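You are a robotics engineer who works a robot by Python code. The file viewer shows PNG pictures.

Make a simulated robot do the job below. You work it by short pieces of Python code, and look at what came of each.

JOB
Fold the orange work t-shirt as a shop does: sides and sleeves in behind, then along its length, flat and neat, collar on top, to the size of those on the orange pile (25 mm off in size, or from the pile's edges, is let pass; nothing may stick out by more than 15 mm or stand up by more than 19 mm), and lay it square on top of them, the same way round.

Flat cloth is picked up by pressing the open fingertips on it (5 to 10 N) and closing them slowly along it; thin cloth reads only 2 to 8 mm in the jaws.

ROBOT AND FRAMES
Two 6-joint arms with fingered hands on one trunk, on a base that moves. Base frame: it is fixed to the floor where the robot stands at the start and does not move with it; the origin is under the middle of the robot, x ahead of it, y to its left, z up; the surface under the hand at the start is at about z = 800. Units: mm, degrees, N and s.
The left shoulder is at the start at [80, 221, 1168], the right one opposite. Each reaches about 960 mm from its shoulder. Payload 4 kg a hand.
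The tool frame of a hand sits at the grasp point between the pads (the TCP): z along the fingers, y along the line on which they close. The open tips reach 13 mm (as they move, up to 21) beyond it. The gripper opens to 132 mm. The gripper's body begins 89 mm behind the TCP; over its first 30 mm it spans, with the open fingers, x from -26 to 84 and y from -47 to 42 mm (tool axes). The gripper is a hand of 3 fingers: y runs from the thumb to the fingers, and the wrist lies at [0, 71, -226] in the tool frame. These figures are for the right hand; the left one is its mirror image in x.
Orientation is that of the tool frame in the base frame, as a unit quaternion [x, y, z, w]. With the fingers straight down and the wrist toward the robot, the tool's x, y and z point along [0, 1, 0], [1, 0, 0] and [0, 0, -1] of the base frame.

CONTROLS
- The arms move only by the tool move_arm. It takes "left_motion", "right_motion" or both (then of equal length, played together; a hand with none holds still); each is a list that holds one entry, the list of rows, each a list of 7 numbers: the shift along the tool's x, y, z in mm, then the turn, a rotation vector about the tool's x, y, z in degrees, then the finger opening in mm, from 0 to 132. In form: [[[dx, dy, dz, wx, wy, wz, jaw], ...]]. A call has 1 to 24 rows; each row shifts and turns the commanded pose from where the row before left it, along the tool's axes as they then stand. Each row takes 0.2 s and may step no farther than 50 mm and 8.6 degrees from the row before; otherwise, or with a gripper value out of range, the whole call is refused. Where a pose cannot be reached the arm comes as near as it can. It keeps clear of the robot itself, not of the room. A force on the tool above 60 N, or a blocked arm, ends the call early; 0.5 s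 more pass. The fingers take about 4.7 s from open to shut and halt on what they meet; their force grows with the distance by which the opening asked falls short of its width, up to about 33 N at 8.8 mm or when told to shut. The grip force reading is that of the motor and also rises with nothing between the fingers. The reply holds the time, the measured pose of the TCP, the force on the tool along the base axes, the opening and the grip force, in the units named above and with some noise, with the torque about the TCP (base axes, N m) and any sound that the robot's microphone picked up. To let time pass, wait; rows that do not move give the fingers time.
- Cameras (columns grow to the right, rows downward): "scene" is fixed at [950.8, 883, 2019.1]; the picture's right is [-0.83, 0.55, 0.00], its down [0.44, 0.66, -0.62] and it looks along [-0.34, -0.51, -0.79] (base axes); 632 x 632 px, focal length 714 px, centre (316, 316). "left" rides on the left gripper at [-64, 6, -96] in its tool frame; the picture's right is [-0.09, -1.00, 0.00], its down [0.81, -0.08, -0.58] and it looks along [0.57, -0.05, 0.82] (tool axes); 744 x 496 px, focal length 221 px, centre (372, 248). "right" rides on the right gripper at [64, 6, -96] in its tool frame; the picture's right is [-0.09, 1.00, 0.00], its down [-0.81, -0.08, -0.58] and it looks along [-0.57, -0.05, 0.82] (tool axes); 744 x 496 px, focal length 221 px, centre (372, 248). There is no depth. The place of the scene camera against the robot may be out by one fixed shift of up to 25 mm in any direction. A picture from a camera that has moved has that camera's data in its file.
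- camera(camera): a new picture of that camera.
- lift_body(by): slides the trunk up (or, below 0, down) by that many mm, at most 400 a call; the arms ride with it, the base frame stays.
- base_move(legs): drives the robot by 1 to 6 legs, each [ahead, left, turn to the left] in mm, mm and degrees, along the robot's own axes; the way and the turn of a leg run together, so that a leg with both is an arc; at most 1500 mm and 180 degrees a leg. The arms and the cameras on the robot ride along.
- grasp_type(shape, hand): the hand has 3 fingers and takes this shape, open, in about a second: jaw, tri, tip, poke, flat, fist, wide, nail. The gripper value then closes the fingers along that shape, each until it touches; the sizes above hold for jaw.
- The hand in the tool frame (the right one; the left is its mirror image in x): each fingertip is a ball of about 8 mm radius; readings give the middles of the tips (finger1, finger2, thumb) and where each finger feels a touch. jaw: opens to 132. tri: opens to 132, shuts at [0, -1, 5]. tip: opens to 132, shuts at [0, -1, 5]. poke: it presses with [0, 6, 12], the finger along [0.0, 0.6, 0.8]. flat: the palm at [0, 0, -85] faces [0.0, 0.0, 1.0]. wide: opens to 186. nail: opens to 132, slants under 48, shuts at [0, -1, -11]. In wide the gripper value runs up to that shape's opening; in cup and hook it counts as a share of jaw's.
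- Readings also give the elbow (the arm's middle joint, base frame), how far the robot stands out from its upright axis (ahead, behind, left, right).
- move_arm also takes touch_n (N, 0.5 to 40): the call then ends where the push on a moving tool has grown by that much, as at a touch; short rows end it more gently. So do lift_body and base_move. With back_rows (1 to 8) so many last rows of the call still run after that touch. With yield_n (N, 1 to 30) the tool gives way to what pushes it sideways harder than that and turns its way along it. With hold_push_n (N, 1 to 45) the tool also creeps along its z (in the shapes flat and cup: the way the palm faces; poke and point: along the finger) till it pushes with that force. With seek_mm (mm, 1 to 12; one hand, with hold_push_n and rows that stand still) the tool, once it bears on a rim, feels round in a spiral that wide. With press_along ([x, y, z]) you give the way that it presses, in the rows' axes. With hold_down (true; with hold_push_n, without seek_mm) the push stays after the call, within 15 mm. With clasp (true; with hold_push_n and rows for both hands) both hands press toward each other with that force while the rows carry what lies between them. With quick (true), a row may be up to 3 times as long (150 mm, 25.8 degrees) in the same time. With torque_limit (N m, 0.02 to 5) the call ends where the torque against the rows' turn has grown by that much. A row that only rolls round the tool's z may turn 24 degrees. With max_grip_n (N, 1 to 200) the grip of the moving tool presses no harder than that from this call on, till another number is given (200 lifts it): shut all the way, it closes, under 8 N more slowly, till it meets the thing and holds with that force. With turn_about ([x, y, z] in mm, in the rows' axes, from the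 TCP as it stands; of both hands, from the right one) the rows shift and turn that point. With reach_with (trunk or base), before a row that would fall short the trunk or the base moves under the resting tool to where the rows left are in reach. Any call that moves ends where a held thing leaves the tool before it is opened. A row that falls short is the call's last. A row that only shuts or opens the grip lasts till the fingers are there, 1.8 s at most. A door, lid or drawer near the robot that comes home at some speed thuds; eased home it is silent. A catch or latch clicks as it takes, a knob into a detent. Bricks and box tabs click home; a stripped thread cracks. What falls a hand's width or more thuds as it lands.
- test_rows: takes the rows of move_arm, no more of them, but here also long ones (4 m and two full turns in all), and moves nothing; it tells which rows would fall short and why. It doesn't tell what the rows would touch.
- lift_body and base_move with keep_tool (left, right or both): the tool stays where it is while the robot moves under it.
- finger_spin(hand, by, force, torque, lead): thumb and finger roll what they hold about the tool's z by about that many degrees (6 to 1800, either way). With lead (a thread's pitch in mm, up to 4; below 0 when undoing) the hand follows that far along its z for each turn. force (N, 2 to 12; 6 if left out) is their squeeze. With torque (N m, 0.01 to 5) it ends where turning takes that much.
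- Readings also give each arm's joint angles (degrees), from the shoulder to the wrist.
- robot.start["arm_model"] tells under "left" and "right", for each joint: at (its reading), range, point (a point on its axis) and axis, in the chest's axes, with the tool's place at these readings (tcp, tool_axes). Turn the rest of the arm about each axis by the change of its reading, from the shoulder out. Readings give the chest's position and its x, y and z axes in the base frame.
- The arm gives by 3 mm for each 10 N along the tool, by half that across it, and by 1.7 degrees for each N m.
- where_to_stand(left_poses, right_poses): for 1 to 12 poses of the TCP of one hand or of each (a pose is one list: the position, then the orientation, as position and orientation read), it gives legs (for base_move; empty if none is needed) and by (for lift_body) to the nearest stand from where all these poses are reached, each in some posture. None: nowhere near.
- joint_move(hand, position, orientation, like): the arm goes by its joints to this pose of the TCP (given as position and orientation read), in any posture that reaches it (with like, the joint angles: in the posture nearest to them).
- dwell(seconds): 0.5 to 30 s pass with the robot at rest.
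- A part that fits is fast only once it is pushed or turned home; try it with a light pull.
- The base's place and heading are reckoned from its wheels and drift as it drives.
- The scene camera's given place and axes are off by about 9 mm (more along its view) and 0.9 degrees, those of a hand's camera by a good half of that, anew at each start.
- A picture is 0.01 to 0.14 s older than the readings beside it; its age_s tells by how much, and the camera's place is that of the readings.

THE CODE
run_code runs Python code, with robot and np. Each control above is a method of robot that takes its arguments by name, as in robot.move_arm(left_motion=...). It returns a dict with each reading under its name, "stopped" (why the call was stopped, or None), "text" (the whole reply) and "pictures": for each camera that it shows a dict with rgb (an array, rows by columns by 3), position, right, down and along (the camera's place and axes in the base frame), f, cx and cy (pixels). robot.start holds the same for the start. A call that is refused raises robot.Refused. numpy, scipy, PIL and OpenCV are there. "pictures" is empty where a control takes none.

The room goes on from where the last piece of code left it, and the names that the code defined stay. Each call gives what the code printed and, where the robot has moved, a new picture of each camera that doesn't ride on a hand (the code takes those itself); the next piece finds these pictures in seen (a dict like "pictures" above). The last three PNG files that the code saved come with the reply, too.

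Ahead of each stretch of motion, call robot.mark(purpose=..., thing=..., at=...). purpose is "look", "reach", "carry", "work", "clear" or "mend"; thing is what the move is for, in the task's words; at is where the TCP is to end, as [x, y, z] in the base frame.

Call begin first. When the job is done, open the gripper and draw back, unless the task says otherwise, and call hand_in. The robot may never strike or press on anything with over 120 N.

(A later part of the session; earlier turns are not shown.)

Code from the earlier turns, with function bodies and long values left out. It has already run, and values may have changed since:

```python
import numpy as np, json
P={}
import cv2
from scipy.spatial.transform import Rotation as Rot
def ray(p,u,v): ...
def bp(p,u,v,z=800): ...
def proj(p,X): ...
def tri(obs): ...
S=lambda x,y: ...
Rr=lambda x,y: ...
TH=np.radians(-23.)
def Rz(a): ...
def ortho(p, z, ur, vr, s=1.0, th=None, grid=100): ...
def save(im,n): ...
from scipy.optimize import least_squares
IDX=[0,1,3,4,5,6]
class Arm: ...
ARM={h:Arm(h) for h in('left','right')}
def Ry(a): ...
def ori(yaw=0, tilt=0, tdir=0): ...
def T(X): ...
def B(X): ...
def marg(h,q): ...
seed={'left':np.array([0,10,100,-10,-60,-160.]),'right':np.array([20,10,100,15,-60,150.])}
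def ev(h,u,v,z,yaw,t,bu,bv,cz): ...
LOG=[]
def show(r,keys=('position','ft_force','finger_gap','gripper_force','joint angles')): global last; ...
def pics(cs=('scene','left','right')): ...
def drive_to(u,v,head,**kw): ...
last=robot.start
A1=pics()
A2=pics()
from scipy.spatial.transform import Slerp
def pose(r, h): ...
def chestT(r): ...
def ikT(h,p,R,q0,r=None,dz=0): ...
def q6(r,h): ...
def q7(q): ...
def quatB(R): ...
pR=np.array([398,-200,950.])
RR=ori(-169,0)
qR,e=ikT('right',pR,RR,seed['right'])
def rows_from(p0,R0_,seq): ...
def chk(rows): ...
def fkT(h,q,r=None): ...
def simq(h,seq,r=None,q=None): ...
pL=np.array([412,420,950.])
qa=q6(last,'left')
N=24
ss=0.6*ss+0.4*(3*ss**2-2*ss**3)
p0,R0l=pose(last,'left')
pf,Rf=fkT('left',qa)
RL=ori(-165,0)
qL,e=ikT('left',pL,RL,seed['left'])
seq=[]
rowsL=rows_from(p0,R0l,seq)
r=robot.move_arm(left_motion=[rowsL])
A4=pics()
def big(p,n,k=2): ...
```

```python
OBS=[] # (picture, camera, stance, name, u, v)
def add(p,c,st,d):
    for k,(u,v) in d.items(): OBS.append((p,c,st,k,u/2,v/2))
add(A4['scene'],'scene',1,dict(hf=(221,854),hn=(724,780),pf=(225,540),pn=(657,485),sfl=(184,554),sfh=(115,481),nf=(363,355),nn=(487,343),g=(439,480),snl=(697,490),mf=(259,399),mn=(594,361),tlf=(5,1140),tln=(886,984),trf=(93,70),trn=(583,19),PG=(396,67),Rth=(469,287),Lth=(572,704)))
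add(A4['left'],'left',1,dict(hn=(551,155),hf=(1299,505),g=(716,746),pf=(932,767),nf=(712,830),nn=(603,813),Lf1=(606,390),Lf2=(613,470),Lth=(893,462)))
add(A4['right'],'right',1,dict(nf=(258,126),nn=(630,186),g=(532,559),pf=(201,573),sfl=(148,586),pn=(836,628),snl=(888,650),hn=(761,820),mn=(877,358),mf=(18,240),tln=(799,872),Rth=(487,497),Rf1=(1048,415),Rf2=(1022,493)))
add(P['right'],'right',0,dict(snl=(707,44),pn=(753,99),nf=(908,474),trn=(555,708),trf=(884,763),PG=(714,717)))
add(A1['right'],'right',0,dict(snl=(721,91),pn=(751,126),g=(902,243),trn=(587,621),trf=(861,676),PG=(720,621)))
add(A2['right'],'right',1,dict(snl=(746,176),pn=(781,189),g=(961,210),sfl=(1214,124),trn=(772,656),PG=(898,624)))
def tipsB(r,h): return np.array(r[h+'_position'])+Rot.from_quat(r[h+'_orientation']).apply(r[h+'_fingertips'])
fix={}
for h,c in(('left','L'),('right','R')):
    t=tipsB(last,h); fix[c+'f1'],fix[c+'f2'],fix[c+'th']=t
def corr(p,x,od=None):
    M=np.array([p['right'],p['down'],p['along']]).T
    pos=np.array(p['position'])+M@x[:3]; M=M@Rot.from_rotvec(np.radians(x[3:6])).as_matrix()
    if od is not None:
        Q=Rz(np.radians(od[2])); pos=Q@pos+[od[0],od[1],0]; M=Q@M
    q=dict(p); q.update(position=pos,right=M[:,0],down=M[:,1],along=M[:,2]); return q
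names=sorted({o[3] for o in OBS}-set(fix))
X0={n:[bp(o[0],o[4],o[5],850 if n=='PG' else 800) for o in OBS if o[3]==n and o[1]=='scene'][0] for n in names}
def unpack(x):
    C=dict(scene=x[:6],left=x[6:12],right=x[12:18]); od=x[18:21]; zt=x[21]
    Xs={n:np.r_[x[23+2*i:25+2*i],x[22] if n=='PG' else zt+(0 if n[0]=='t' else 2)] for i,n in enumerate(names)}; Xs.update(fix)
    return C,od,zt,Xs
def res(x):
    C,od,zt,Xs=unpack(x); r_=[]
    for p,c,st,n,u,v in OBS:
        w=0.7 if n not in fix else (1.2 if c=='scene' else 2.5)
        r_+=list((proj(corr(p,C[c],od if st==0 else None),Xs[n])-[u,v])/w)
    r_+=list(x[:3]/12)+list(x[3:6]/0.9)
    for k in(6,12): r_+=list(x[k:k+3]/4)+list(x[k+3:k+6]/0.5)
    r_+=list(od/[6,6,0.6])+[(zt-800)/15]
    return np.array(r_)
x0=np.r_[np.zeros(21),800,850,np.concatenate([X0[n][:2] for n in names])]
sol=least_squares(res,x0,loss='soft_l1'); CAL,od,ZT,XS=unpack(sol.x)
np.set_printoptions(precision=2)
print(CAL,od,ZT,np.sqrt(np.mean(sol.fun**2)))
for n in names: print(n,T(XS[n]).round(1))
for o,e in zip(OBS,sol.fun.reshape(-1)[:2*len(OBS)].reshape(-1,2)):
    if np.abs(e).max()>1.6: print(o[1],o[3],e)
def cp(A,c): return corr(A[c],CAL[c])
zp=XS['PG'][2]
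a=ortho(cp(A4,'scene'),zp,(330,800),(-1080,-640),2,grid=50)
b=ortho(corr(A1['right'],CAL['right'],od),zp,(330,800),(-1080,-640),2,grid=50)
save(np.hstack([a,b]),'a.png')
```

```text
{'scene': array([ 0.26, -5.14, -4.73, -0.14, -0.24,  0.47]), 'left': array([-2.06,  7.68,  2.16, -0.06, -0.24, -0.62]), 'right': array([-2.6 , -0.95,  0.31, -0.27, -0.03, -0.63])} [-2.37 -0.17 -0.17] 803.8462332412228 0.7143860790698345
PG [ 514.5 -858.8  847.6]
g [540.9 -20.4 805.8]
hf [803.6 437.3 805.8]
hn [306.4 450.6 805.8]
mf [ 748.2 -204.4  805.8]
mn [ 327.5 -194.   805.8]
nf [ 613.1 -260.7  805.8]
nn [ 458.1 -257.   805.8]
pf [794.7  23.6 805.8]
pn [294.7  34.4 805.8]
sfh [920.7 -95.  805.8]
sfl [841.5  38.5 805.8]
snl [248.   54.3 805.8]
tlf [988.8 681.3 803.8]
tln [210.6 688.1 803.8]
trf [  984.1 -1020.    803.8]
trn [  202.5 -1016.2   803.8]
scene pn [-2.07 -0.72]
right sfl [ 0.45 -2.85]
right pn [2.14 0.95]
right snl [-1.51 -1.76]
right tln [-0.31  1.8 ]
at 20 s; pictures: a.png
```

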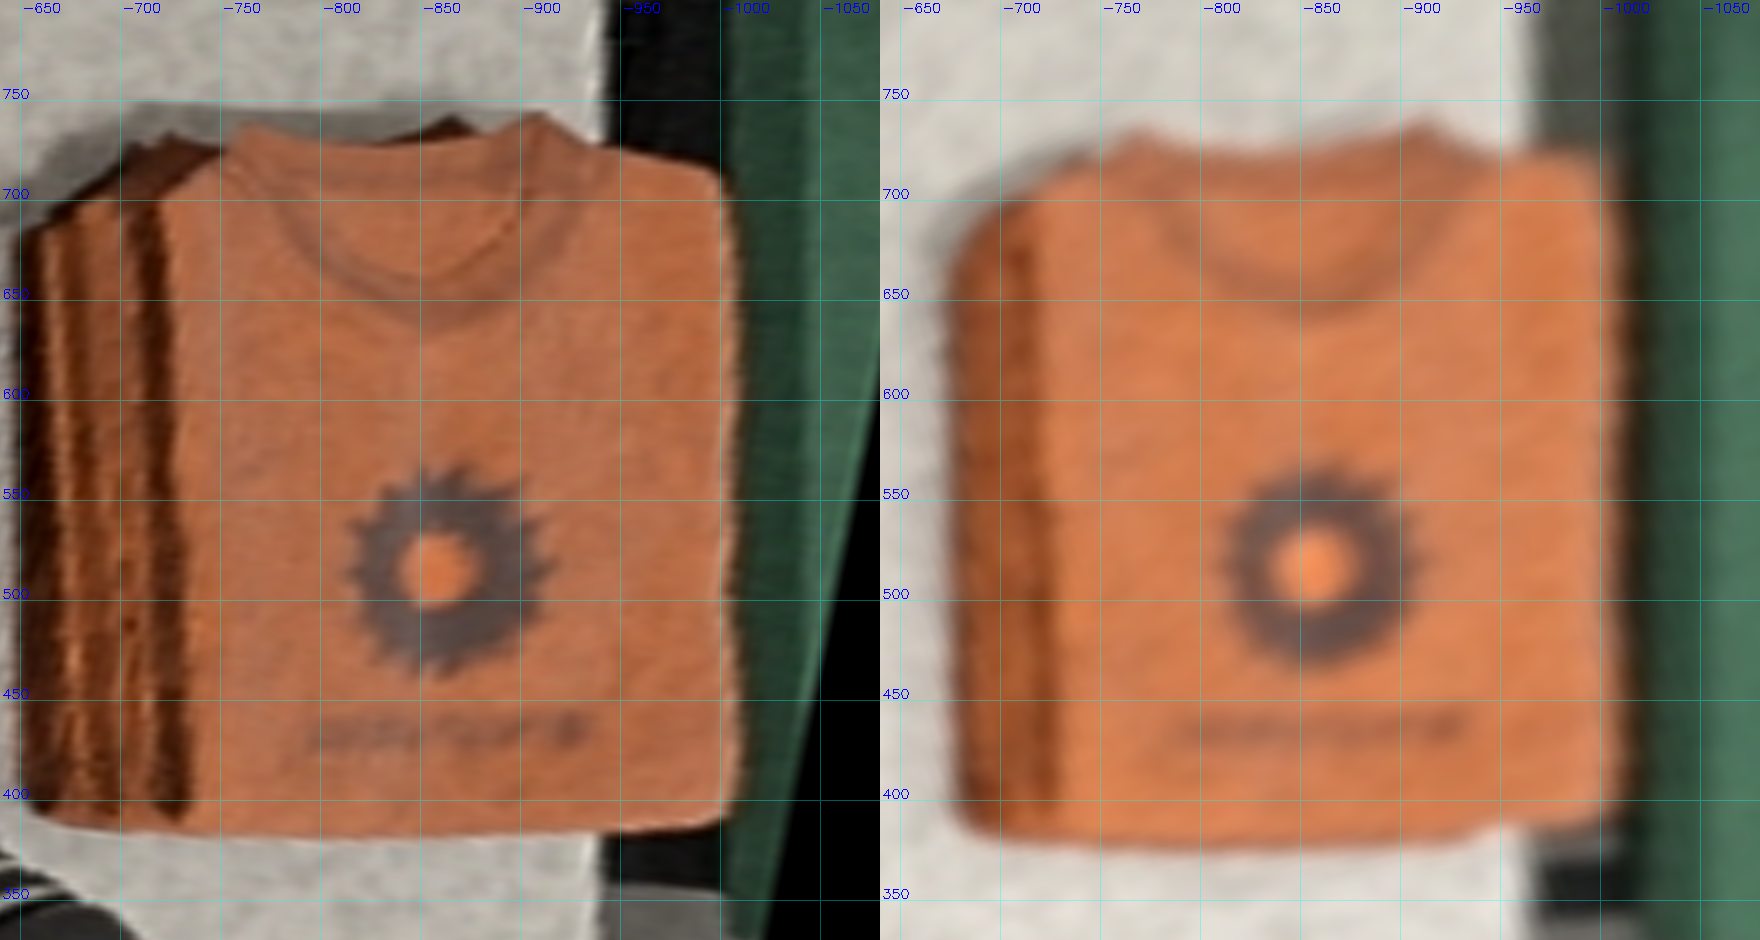

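```python
np.set_printoptions(precision=1)
N0=(T(XS['nf'])+T(XS['nn']))[:2]/2; H0=(T(XS['hf'])+T(XS['hn']))[:2]/2
es=(H0-N0)/np.linalg.norm(H0-N0); ew=np.array([es[1],-es[0]]); LEN=np.linalg.norm(H0-N0); print(LEN,es.tolist(),ew.tolist())
SW=lambda s_,w,z: np.r_[N0+es*s_+ew*w,z]
def ease(n,k=0.6):
    s_=np.linspace(0,1,n+1)[1:]; return (1-k)*s_+k*(3*s_**2-2*s_**3)
def line(h,p1,R1,j1,n,k=0.6,j0=None):
    p0,R0_=pose(last,h); j0=last[h+'_finger_gap'] if j0 is None else j0
    sl=Slerp([0,1],Rot.from_matrix([R0_,R1]))
    return [(p0+(np.array(p1)-p0)*s_,sl(min(s_,1)).as_matrix(),float(np.clip(j0+(j1-j0)*(i+1)/n,0,132))) for i,s_ in enumerate(ease(n,k))]
def go(sl=None,sr=None,test=False,**kw):
    a={}
    for h,s_ in(('left',sl),('right',sr)):
        if s_ is not None:
            a[h+'_motion']=[rows_from(*pose(last,h),s_)]
            if test:
                q=simq(h,s_); print(h,chk(a[h+'_motion'][0]),'max err',q[:,6].max().round(1),'min margin',q[:,7].min().round(1),q[q[:,7].argmin()])
    if test: print(robot.test_rows(**a)['text']); return
    r=robot.move_arm(**a,**kw); show(r); return r
gL=SW(LEN-24,-142,827); gR=SW(66,-142,827); print(gL,gR)
sl=line('left',gL,ori(-168),54,14); sr=line('right',gR,ori(-178),54,14)
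robot.mark(purpose='reach',thing='orange work t-shirt, near fold line at hem and shoulder',at=B(gL).round().tolist())
r=go(sl,sr)
still=lambda j,n:[[[0,0,0,0,0,0,j]]*n]
r=robot.move_arm(left_motion=still(54,7),right_motion=still(54,7),hold_push_n=7); show(r); print(r['text'])
A5=pics(); big(A5['left'],'a.png');big(A5['right'],'b.png')
```

```text
703.1232569269636 [0.027579310002081612, 0.999619618484856] [0.999619618484856, -0.027579310002081612]
[412.4 423.9 827. ] [ 395.5 -189.   827. ]
t 23.0 stopped None base [56.5, 187.8, -24.8] chest [57.5, 187.3, 1397.5]
  left T [412.1 424.  826.7] F [ 0.9 -3.5 -1.9] gap 54.4 gf 0.1 q [0.8, -15.9, 0.0, 116.6, -9.6, -61.7, -165.2]
  right T [ 395.7 -189.5  827.1] F [0.1 0.5 0.3] gap 46.2 gf 0.0 q [29.2, -9.5, 0.0, 111.2, 22.1, -68.0, 144.9]
t 25.2 stopped None base [56.5, 187.8, -24.8] chest [56.2, 188.2, 1397.5]
  left T [412.1 423.8 815.6] F [ 0.7 -3.9  6.7] gap 55.2 gf 0.1 q [0.8, -15.8, 0.0, 114.6, -9.8, -60.0, -164.9]
  right T [ 395.5 -189.6  816.1] F [0.1 0.9 8.6] gap 53.8 gf 0.1 q [29.2, -9.7, 0.0, 109.3, 22.6, -66.1, 143.9]
time: 25.2
left_position: [544.9, 229.1, 815.6]
left_orientation: [-0.638, 0.77, 0.0, 0.0]
left_ft_force: [-0.9, -3.9, 6.7]
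left_mean force: [-0.33, -3.6, 3.45]
left_wrist_torque: [0.58, 0.13, 0.12]
left_finger_gap: 55.2
left_gripper_force: 0.1
left_shape: jaw
left_fingertips: [[-12.2, 35.0, 5.2], [12.6, 35.3, 5.1], [-0.4, -36.6, 3.4]]
left_joint angles: [0.8, -15.8, 0.0, 114.6, -9.8, -60.0, -164.9]
left_elbow: [161.0, 382.0, 1026.0]
right_position: [290.0, -329.1, 816.1]
right_orientation: [-0.567, 0.824, -0.002, 0.0]
right_ft_force: [0.5, 0.8, 8.6]
right_mean force: [0.63, 0.4, 3.6]
right_wrist_torque: [0.08, 0.17, 0.02]
right_finger_gap: 53.8
right_gripper_force: 0.1
right_shape: jaw
right_fingertips: [[12.7, 34.9, 5.9], [-12.2, 34.3, 5.2], [-0.5, -36.1, 3.3]]
right_joint angles: [29.2, -9.7, 0.0, 109.3, 22.6, -66.1, 143.9]
right_elbow: [21.0, -25.0, 1022.0]
left joints allow a turn about the tool's z of: [0.0, -90.0]
right joints allow a turn about the tool's z of: [20.0, -80.0]
trunk travel left (down, up): [-650.0, 190.0]
robot x, y, heading: [56.5, 187.8, -24.8]
stands out: [500.0, 290.0, 330.0, 460.0]
chest position: [56.2, 188.2, 1397.5]
chest axes: [[0.9082, -0.4186, 0.0], [0.4186, 0.9082, 0.0], [0.0, 0.0, 1.0]]
at 25 s; pictures: scene, a.png, b.png
```

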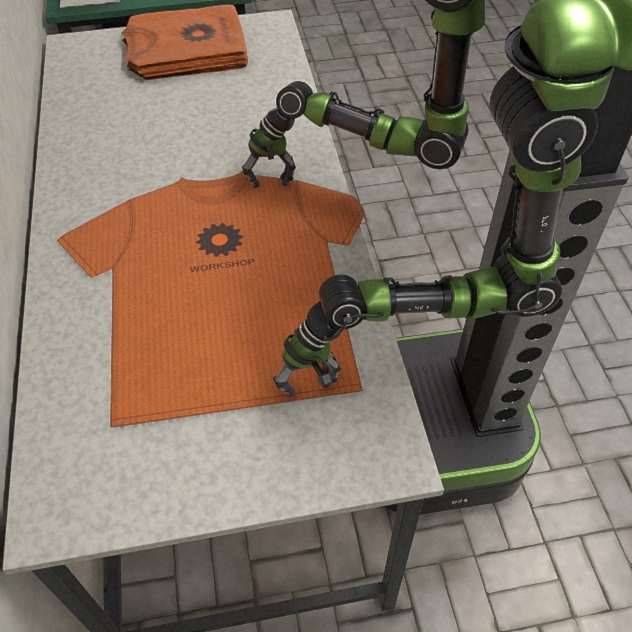

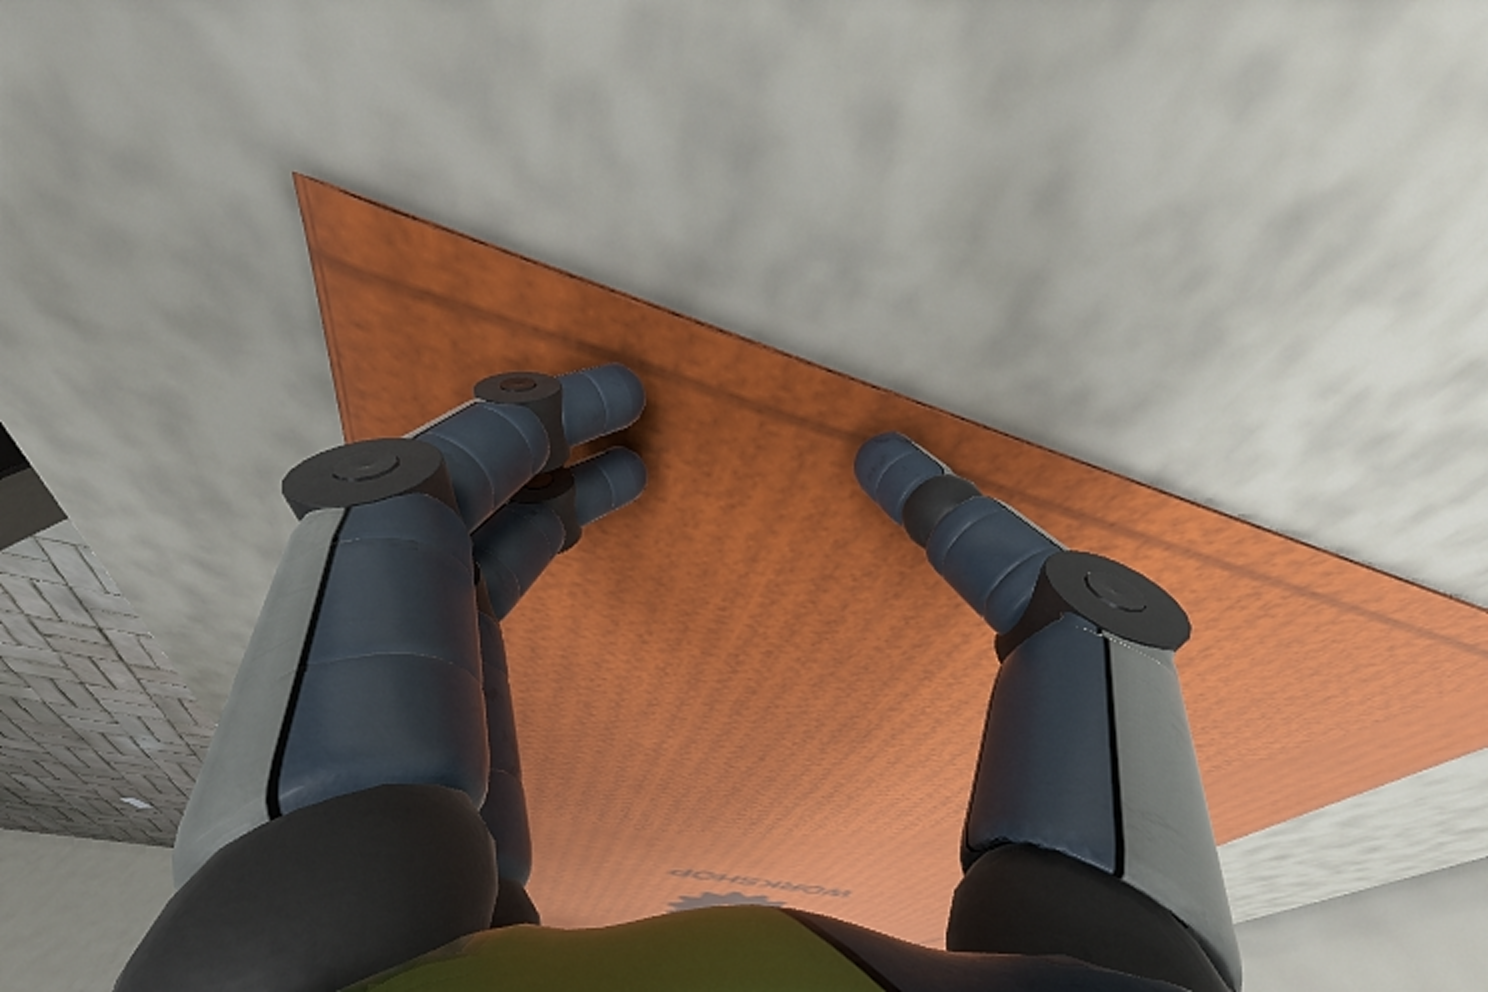

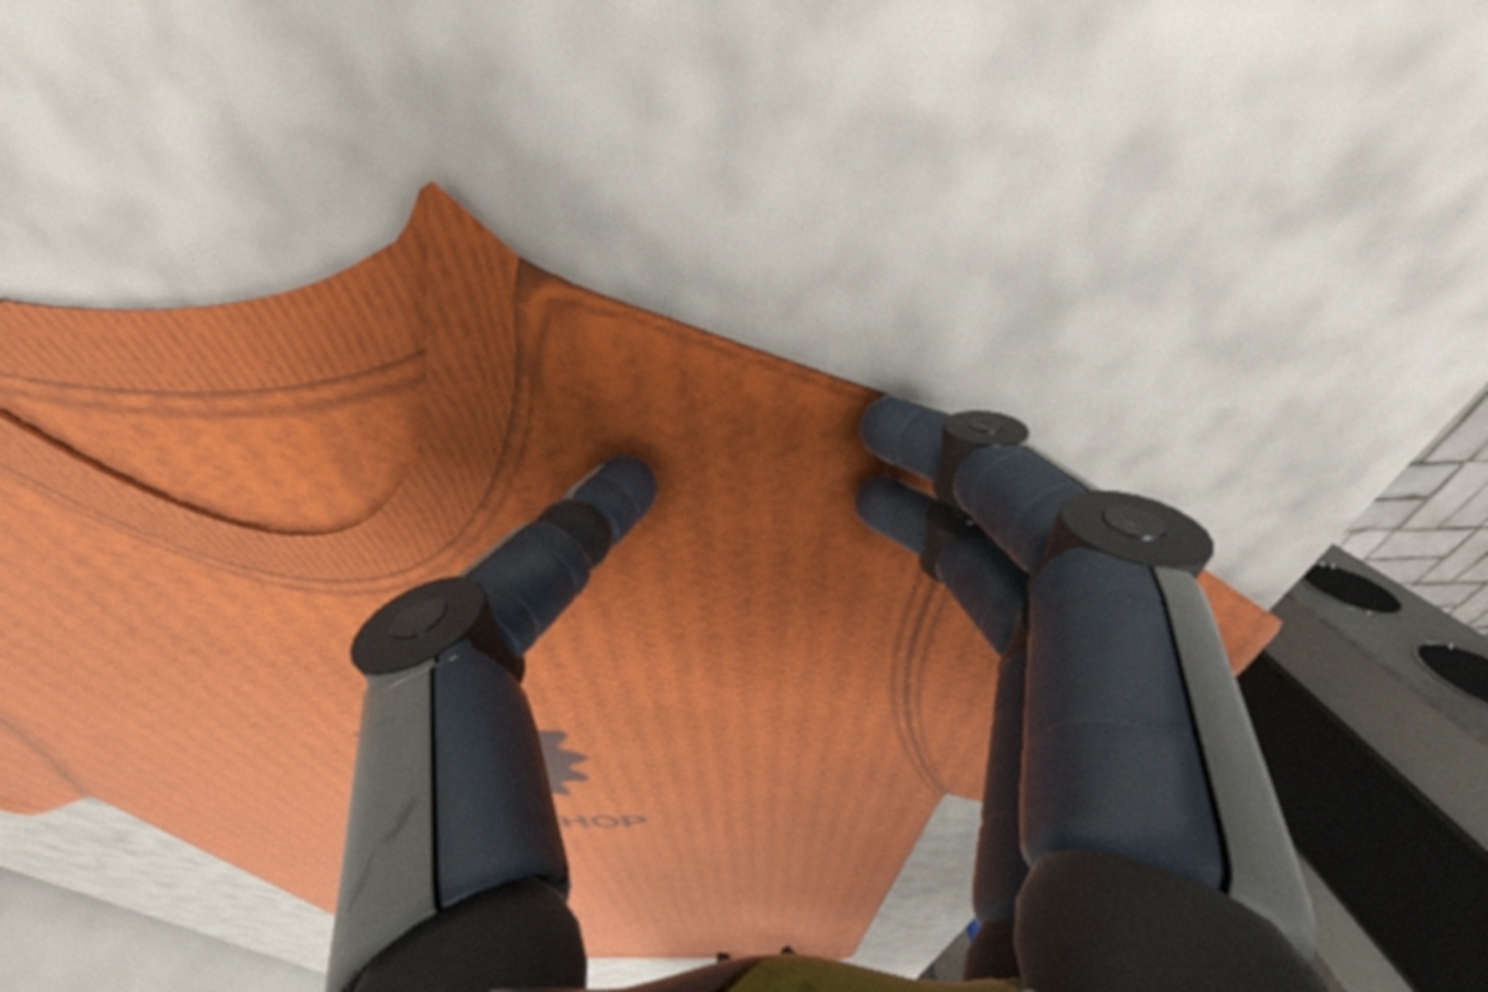

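```python
np.set_printoptions(precision=2)
r0=LOG[-2][1]
for h in('left','right'):
    print(h,T(np.array(last[h+'_wrist_torque'])-r0[h+'_wrist_torque']),T(np.array(last[h+'_ft_force'])-r0[h+'_ft_force']),T(tipsB(last,h)))
print([k for k in last])
r=robot.camera(camera='scene'); print(r['text'])
```

```text
left [-0.03  0.23  0.01] [-0.3  -0.56  8.6 ] [[375.27 428.27 810.4 ]
 [380.26 403.97 810.5 ]
 [447.74 431.98 812.2 ]]
right [0.16 0.14 0.03] [-0.22  0.01  9.  ] [[ 361.14 -203.59  810.11]
 [ 360.84 -178.68  810.76]
 [ 431.61 -187.83  812.92]]
['stopped', 'text', 'time', 'left_position', 'left_orientation', 'left_ft_force', 'left_mean force', 'left_wrist_torque', 'left_finger_gap', 'left_gripper_force', 'left_shape', 'left_fingertips', 'left_joint angles', 'left_elbow', 'right_position', 'right_orientation', 'right_ft_force', 'right_mean force', 'right_wrist_torque', 'right_finger_gap', 'right_gripper_force', 'right_shape', 'right_fingertips', 'right_joint angles', 'right_elbow', "left joints allow a turn about the tool's z of", "right joints allow a turn about the tool's z of", 'trunk travel left (down, up)', 'robot x, y, heading', 'stands out', 'chest position', 'chest axes', 'pictures']
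taken
at 25 s; pictures: none, as the robot has not moved
```

```python
np.set_printoptions(precision=1)
def closing(j0,lean=0,n=14,tail=4):
    rows=[[0,0,0,lean,0,0,j0]] if lean else []
    rows+=[[0,0,0,0,0,0,float(j)] for j in np.linspace(j0,0,n+1)[1:]]+[[0,0,0,0,0,0,0]]*tail
    return [rows]
robot.mark(purpose='work',thing='orange work t-shirt: pinch the near fold line',at=last['left_position'])
r=robot.move_arm(left_motion=closing(54,-1.3),right_motion=closing(54,-1.3),hold_push_n=7); show(r); print(r['left_fingertips'],r['right_fingertips'])
print([l for l in r['text'].split('\n') if 'touch' in l or 'feel' in l])
A6=pics(); big(A6['left'],'a.png');big(A6['right'],'b.png')
```

```text
t 33.7 stopped None base [56.5, 187.8, -24.8] chest [56.3, 188.0, 1397.6]
  left T [412.1 423.8 812.8] F [ 1.2 -4.6  6. ] gap 11.7 gf 32.7 q [1.1, -15.1, 0.0, 113.8, -9.2, -61.0, -165.3]
  right T [ 395.9 -189.4  813.5] F [-1.   1.6  8.1] gap 10.9 gf 33.2 q [28.6, -9.0, 0.0, 108.6, 21.3, -66.7, 144.8]
[[-11.7, 8.7, 2.0], [11.3, 9.1, 3.0], [0.0, -7.2, 0.8]] [[11.6, 9.0, 2.5], [-11.8, 8.0, 3.3], [0.4, -8.4, 1.6]]
[]
at 34 s; pictures: scene, a.png, b.png
```

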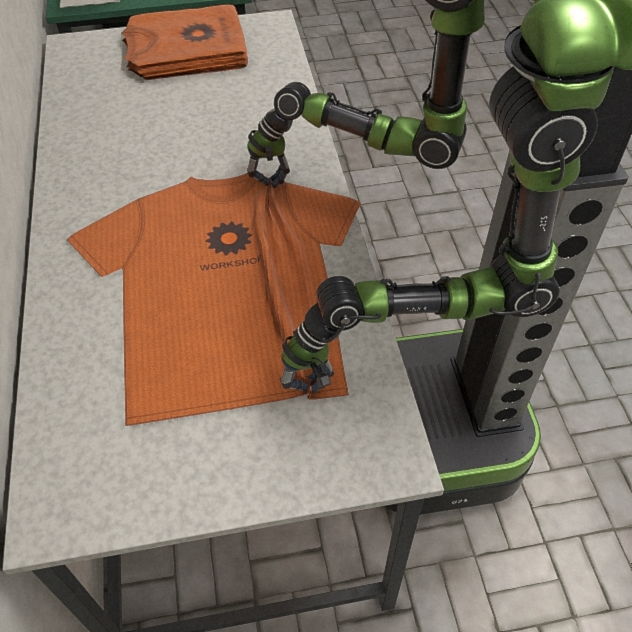

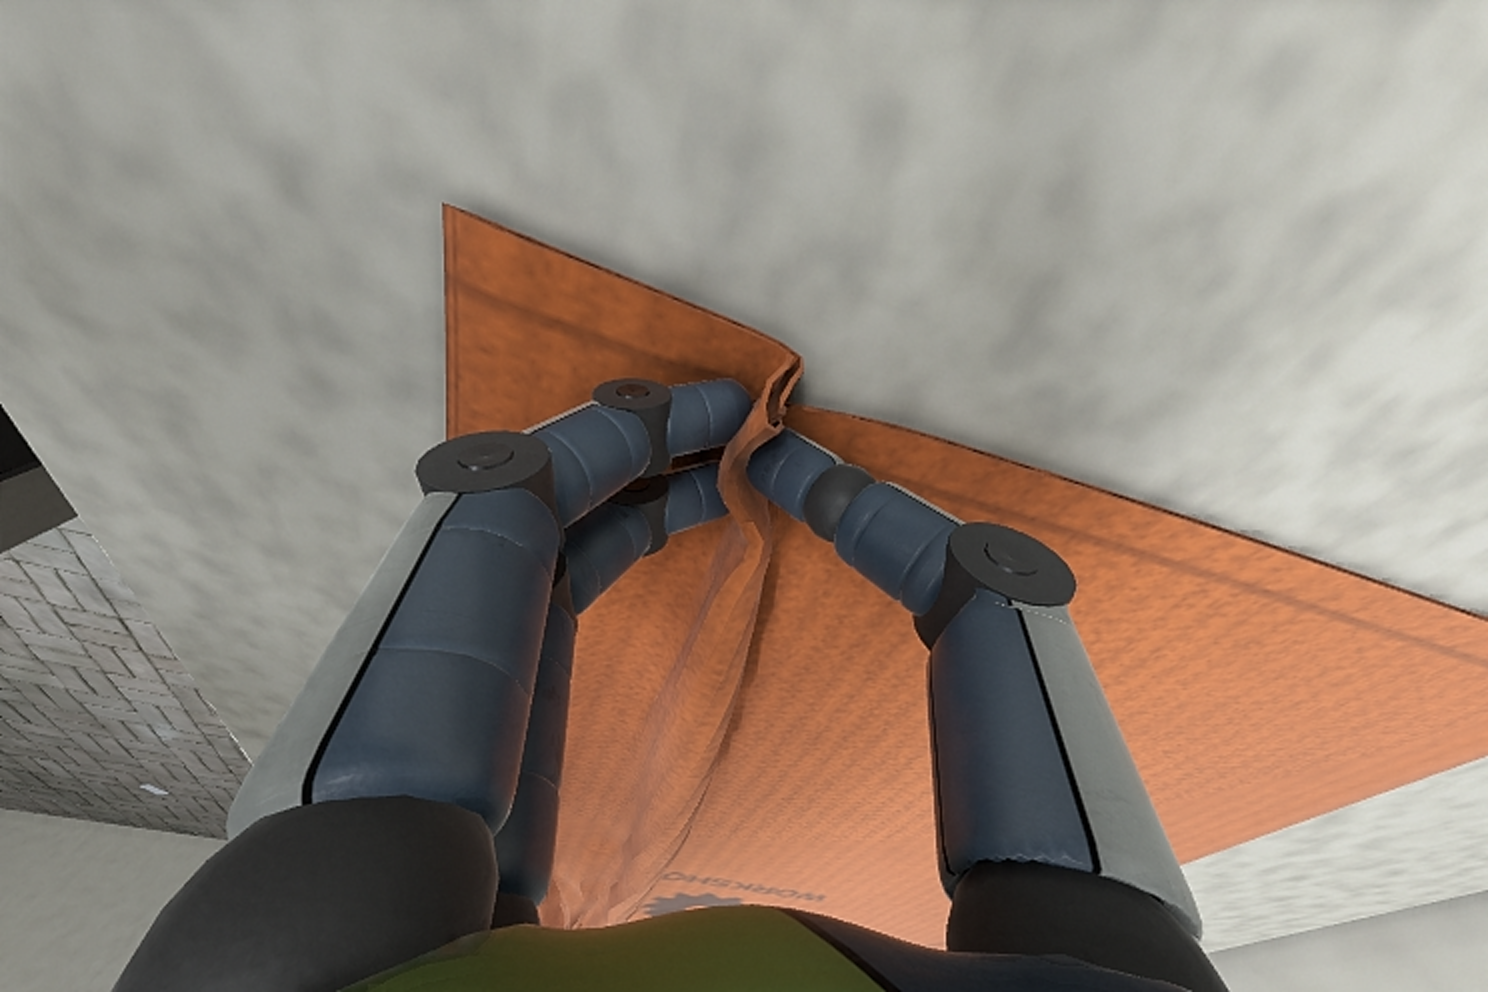

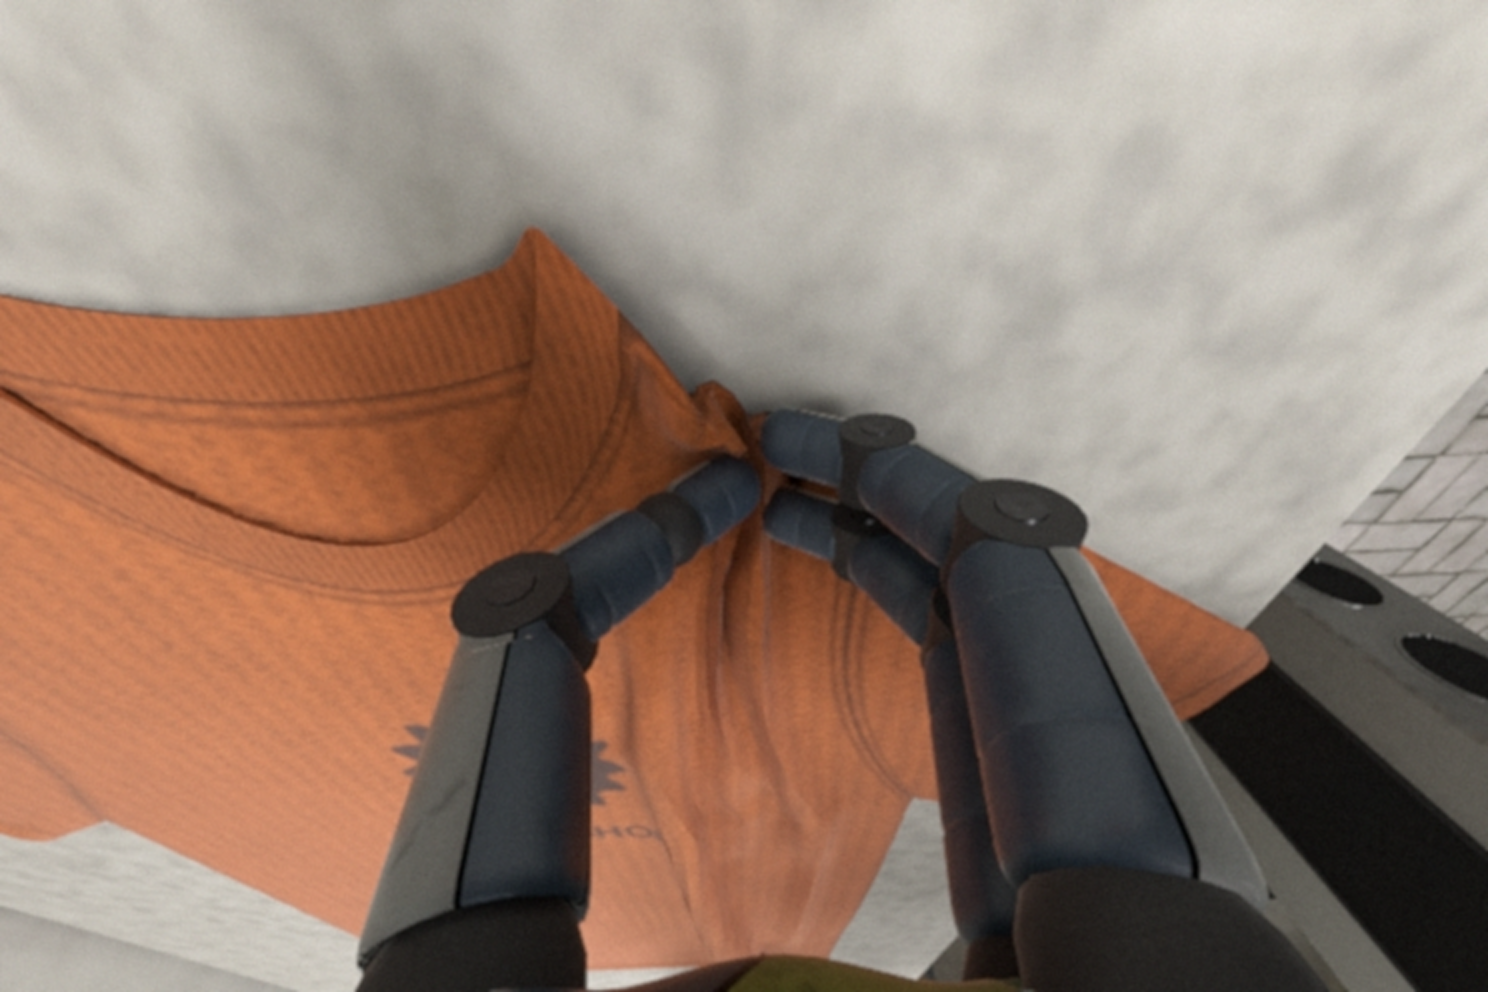

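```python
def crop(p,box,n,k=4):
    x0,y0,x1,y1=box; save(cv2.resize(p['rgb'][y0:y1,x0:x1],None,fx=k,fy=k,interpolation=cv2.INTER_CUBIC),n)
GL=SW(LEN-24,-142,0); GR=SW(66,-142,0)
E=np.r_[ew,0]; ES=np.r_[es,0]; Z=np.array([0,0,1.])
def pp(h,w,z,tilt,yaw,st=0,j=0):
    G=GL+ES*st/2 if h=='left' else GR-ES*st/2
    return (G+E*w+Z*z,ori(yaw,tilt,-1.6),j)
W=[3,10,22,38,55];Zs=[822,838,858,880,900];Ts=[0,1,2,4,6]
sl=[pp('left',w,z,t,-168+i*0.6,st=i*0.8) for i,(w,z,t) in enumerate(zip(W,Zs,Ts))]
sr=[pp('right',w,z,t,-178+i*0.6,st=i*0.8) for i,(w,z,t) in enumerate(zip(W,Zs,Ts))]
robot.mark(purpose='work',thing='orange work t-shirt: fold the near side and sleeve in behind',at=B(GL+Z*822).round().tolist())
r=go(sl,sr)
A7=pics(); big(A7['left'],'a.png');big(A7['right'],'b.png');crop(A7['scene'],(30,100,430,460),'c.png',3)
```

```text
t 35.1 stopped None base [56.5, 187.8, -24.8] chest [58.3, 186.7, 1397.5]
  left T [467.8 423.8 896. ] F [ 1.5 -4.4 -3.2] gap 11.5 gf 33.1 q [0.8, -9.0, 0.0, 121.0, -10.1, -67.5, -164.4]
  right T [ 450.8 -192.6  896.4] F [-0.4  1.  -1. ] gap 10.2 gf 32.7 q [27.4, -3.2, 0.0, 115.3, 24.2, -72.7, 147.7]
at 36 s; pictures: scene, a.png, b.png, c.png
```

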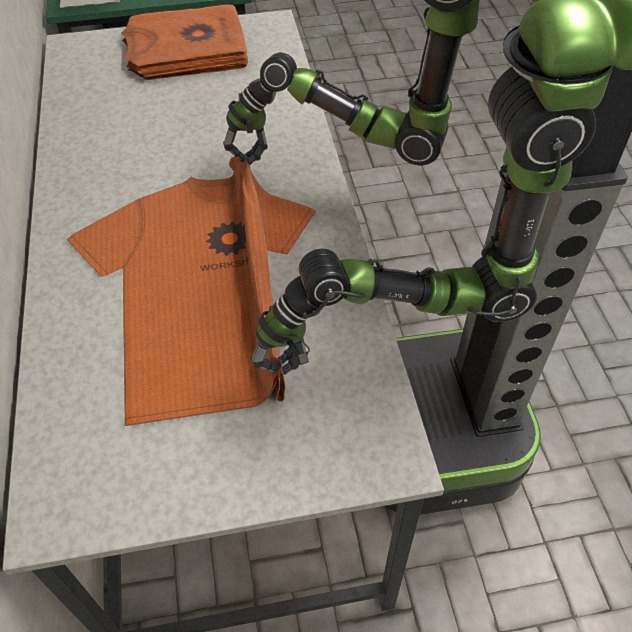

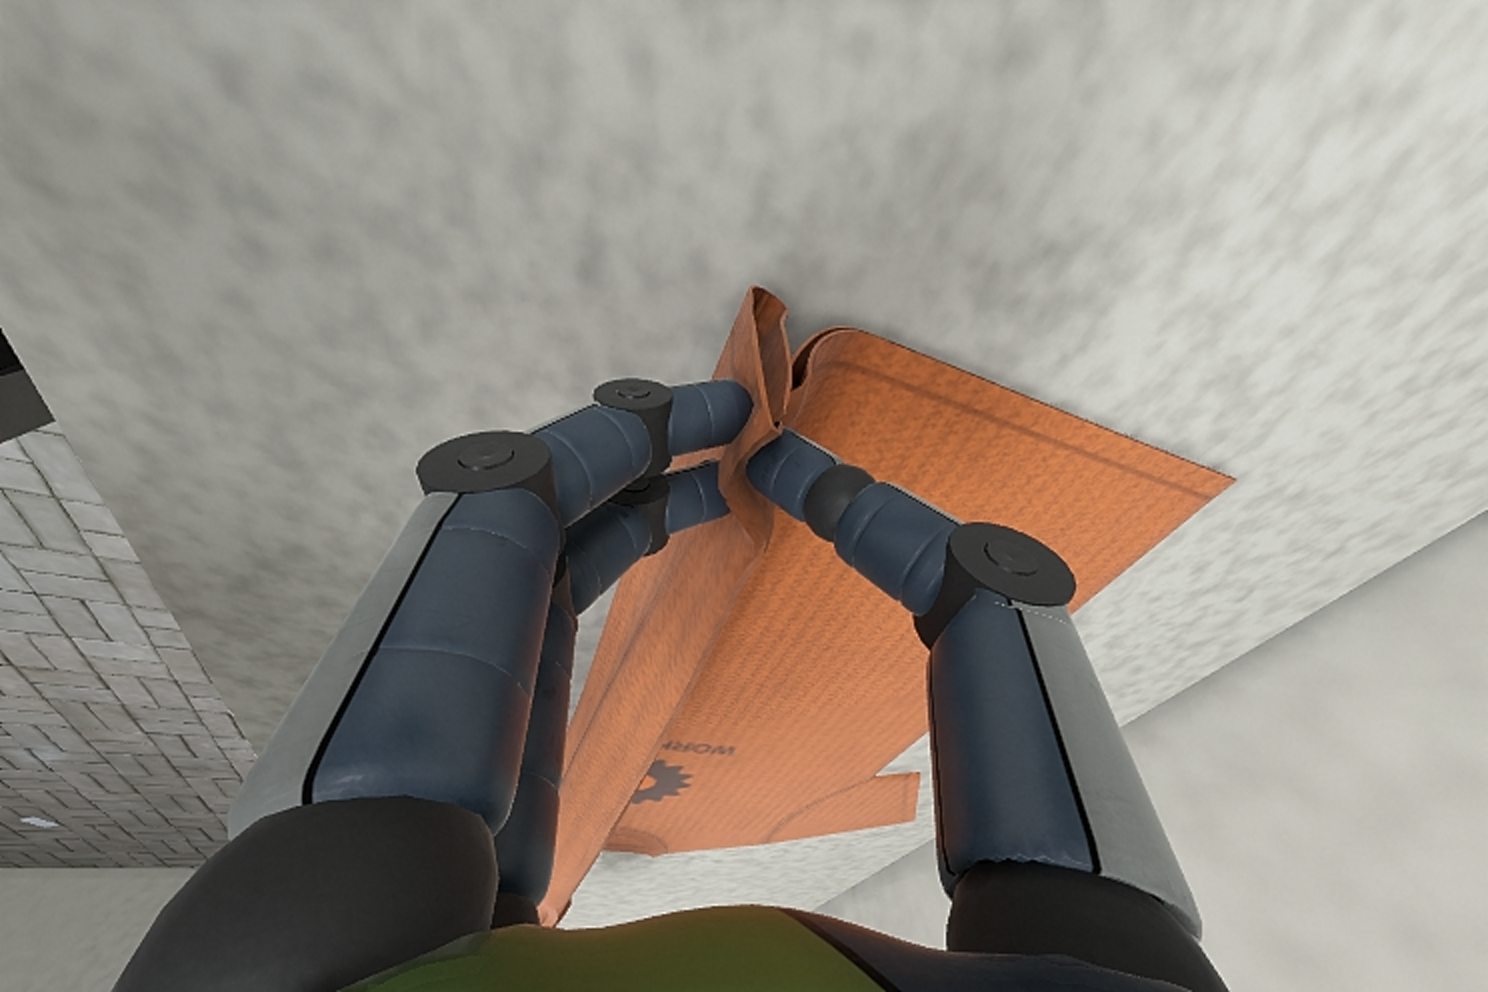

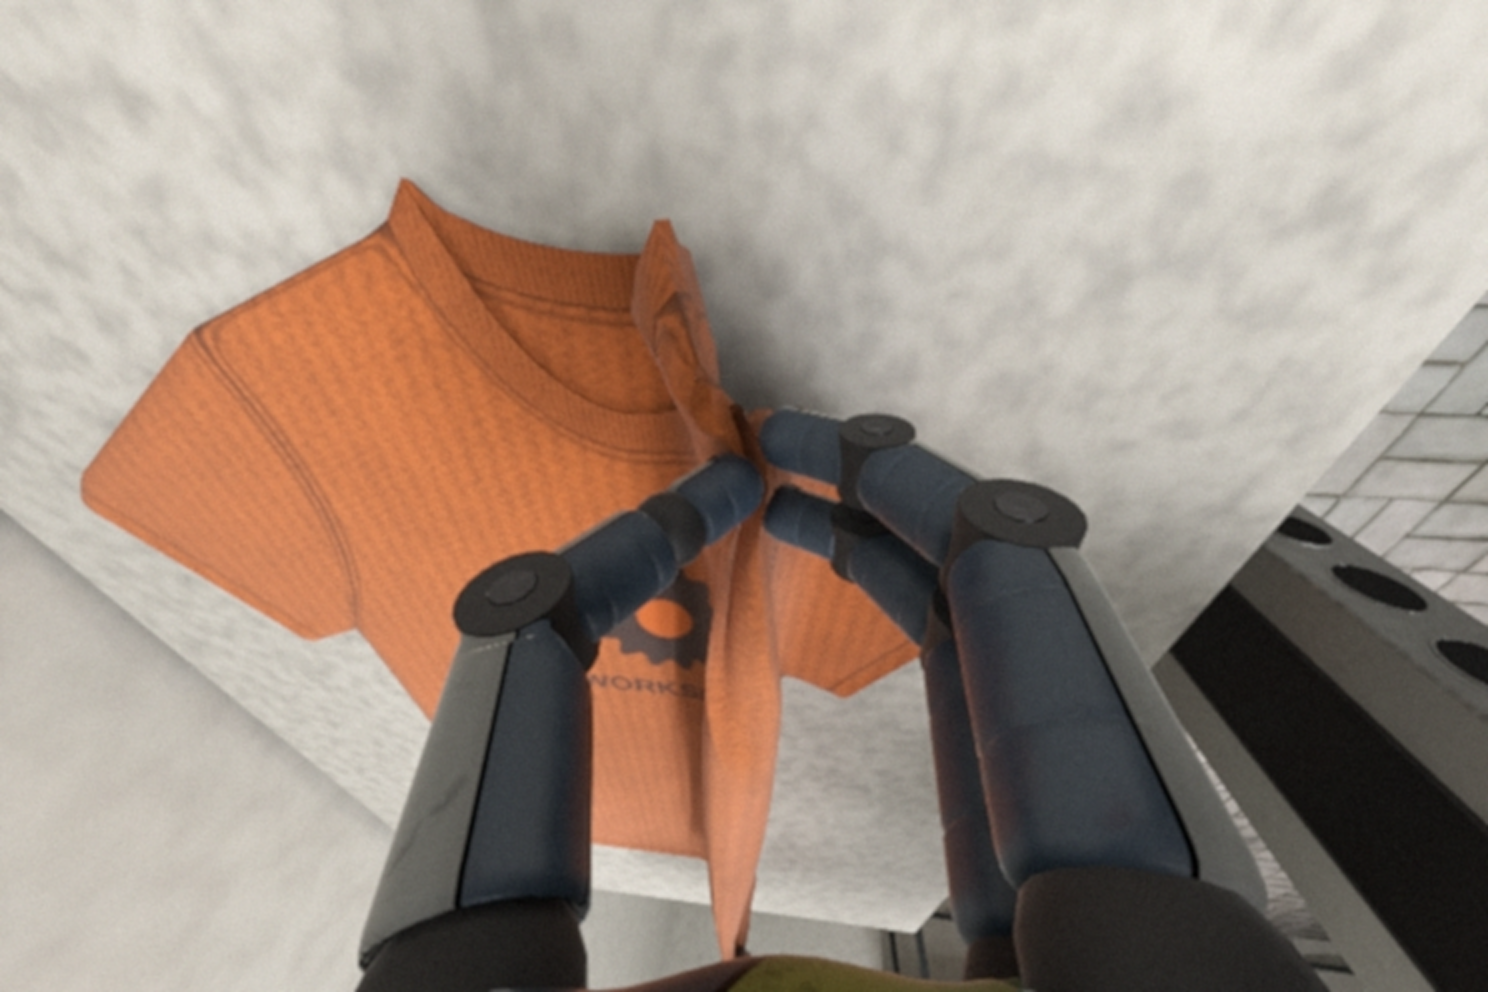

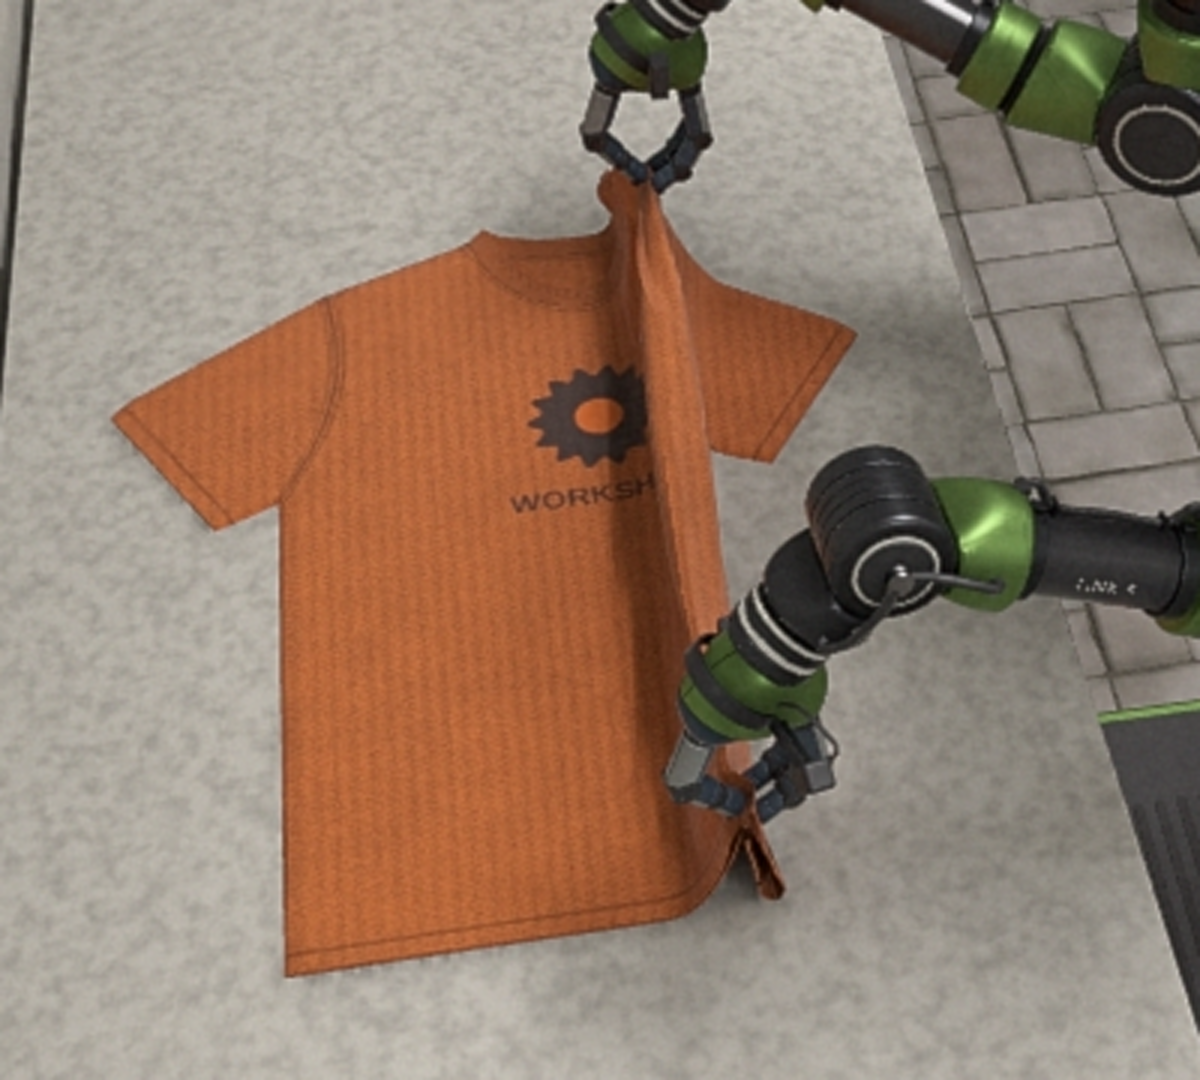

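```python
e_=ease(10,0.5)
sl=[pp('left',55+190*s_,900+178*s_,6+10*s_,-165.6+5*s_,st=4) for s_ in e_]
sr=[pp('right',55+190*s_,900+178*s_,6+10*s_,-175.6+4*s_,st=4) for s_ in e_]
go(sl,sr,test=True)
r=go(sl,sr)
A8=pics(); big(A8['left'],'a.png');big(A8['right'],'b.png');crop(A8['scene'],(30,40,430,460),'c.png',3)
```

```text
left (10, np.float64(32.3), np.float64(1.4)) max err 0.0 min margin 8.0 [   0.8   -6.7  121.   -10.6  -69.1 -164.     0.     8. ]
right (10, np.float64(32.3), np.float64(1.3)) max err 0.0 min margin 16.2 [ 19.3  27.7 102.7  22.6 -78.7 155.8   0.   16.2]
every row is in reach
left fingertips at the last pose, as now bent (base frame): [[763.0, 142.0, 1073.0], [760.0, 118.0, 1075.0], [776.0, 130.0, 1079.0]]
right fingertips at the last pose, as now bent (base frame): [[501.0, -441.0, 1074.0], [508.0, -418.0, 1074.0], [519.0, -432.0, 1080.0]]
t 40.3 stopped None base [56.5, 187.8, -24.8] chest [60.0, 185.7, 1397.5]
  left T [ 657.3  420.4 1078. ] F [ 1.2 -5.8 -3.6] gap 11.5 gf 33.0 q [-0.1, 24.1, 0.0, 109.3, -14.0, -79.5, -160.7]
  right T [ 639.9 -197.6 1078.6] F [ 0.1  1.2 -1.2] gap 10.1 gf 33.2 q [19.5, 27.4, 0.0, 103.8, 22.7, -79.4, 156.0]
at 41 s; pictures: scene, a.png, b.png, c.png
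```

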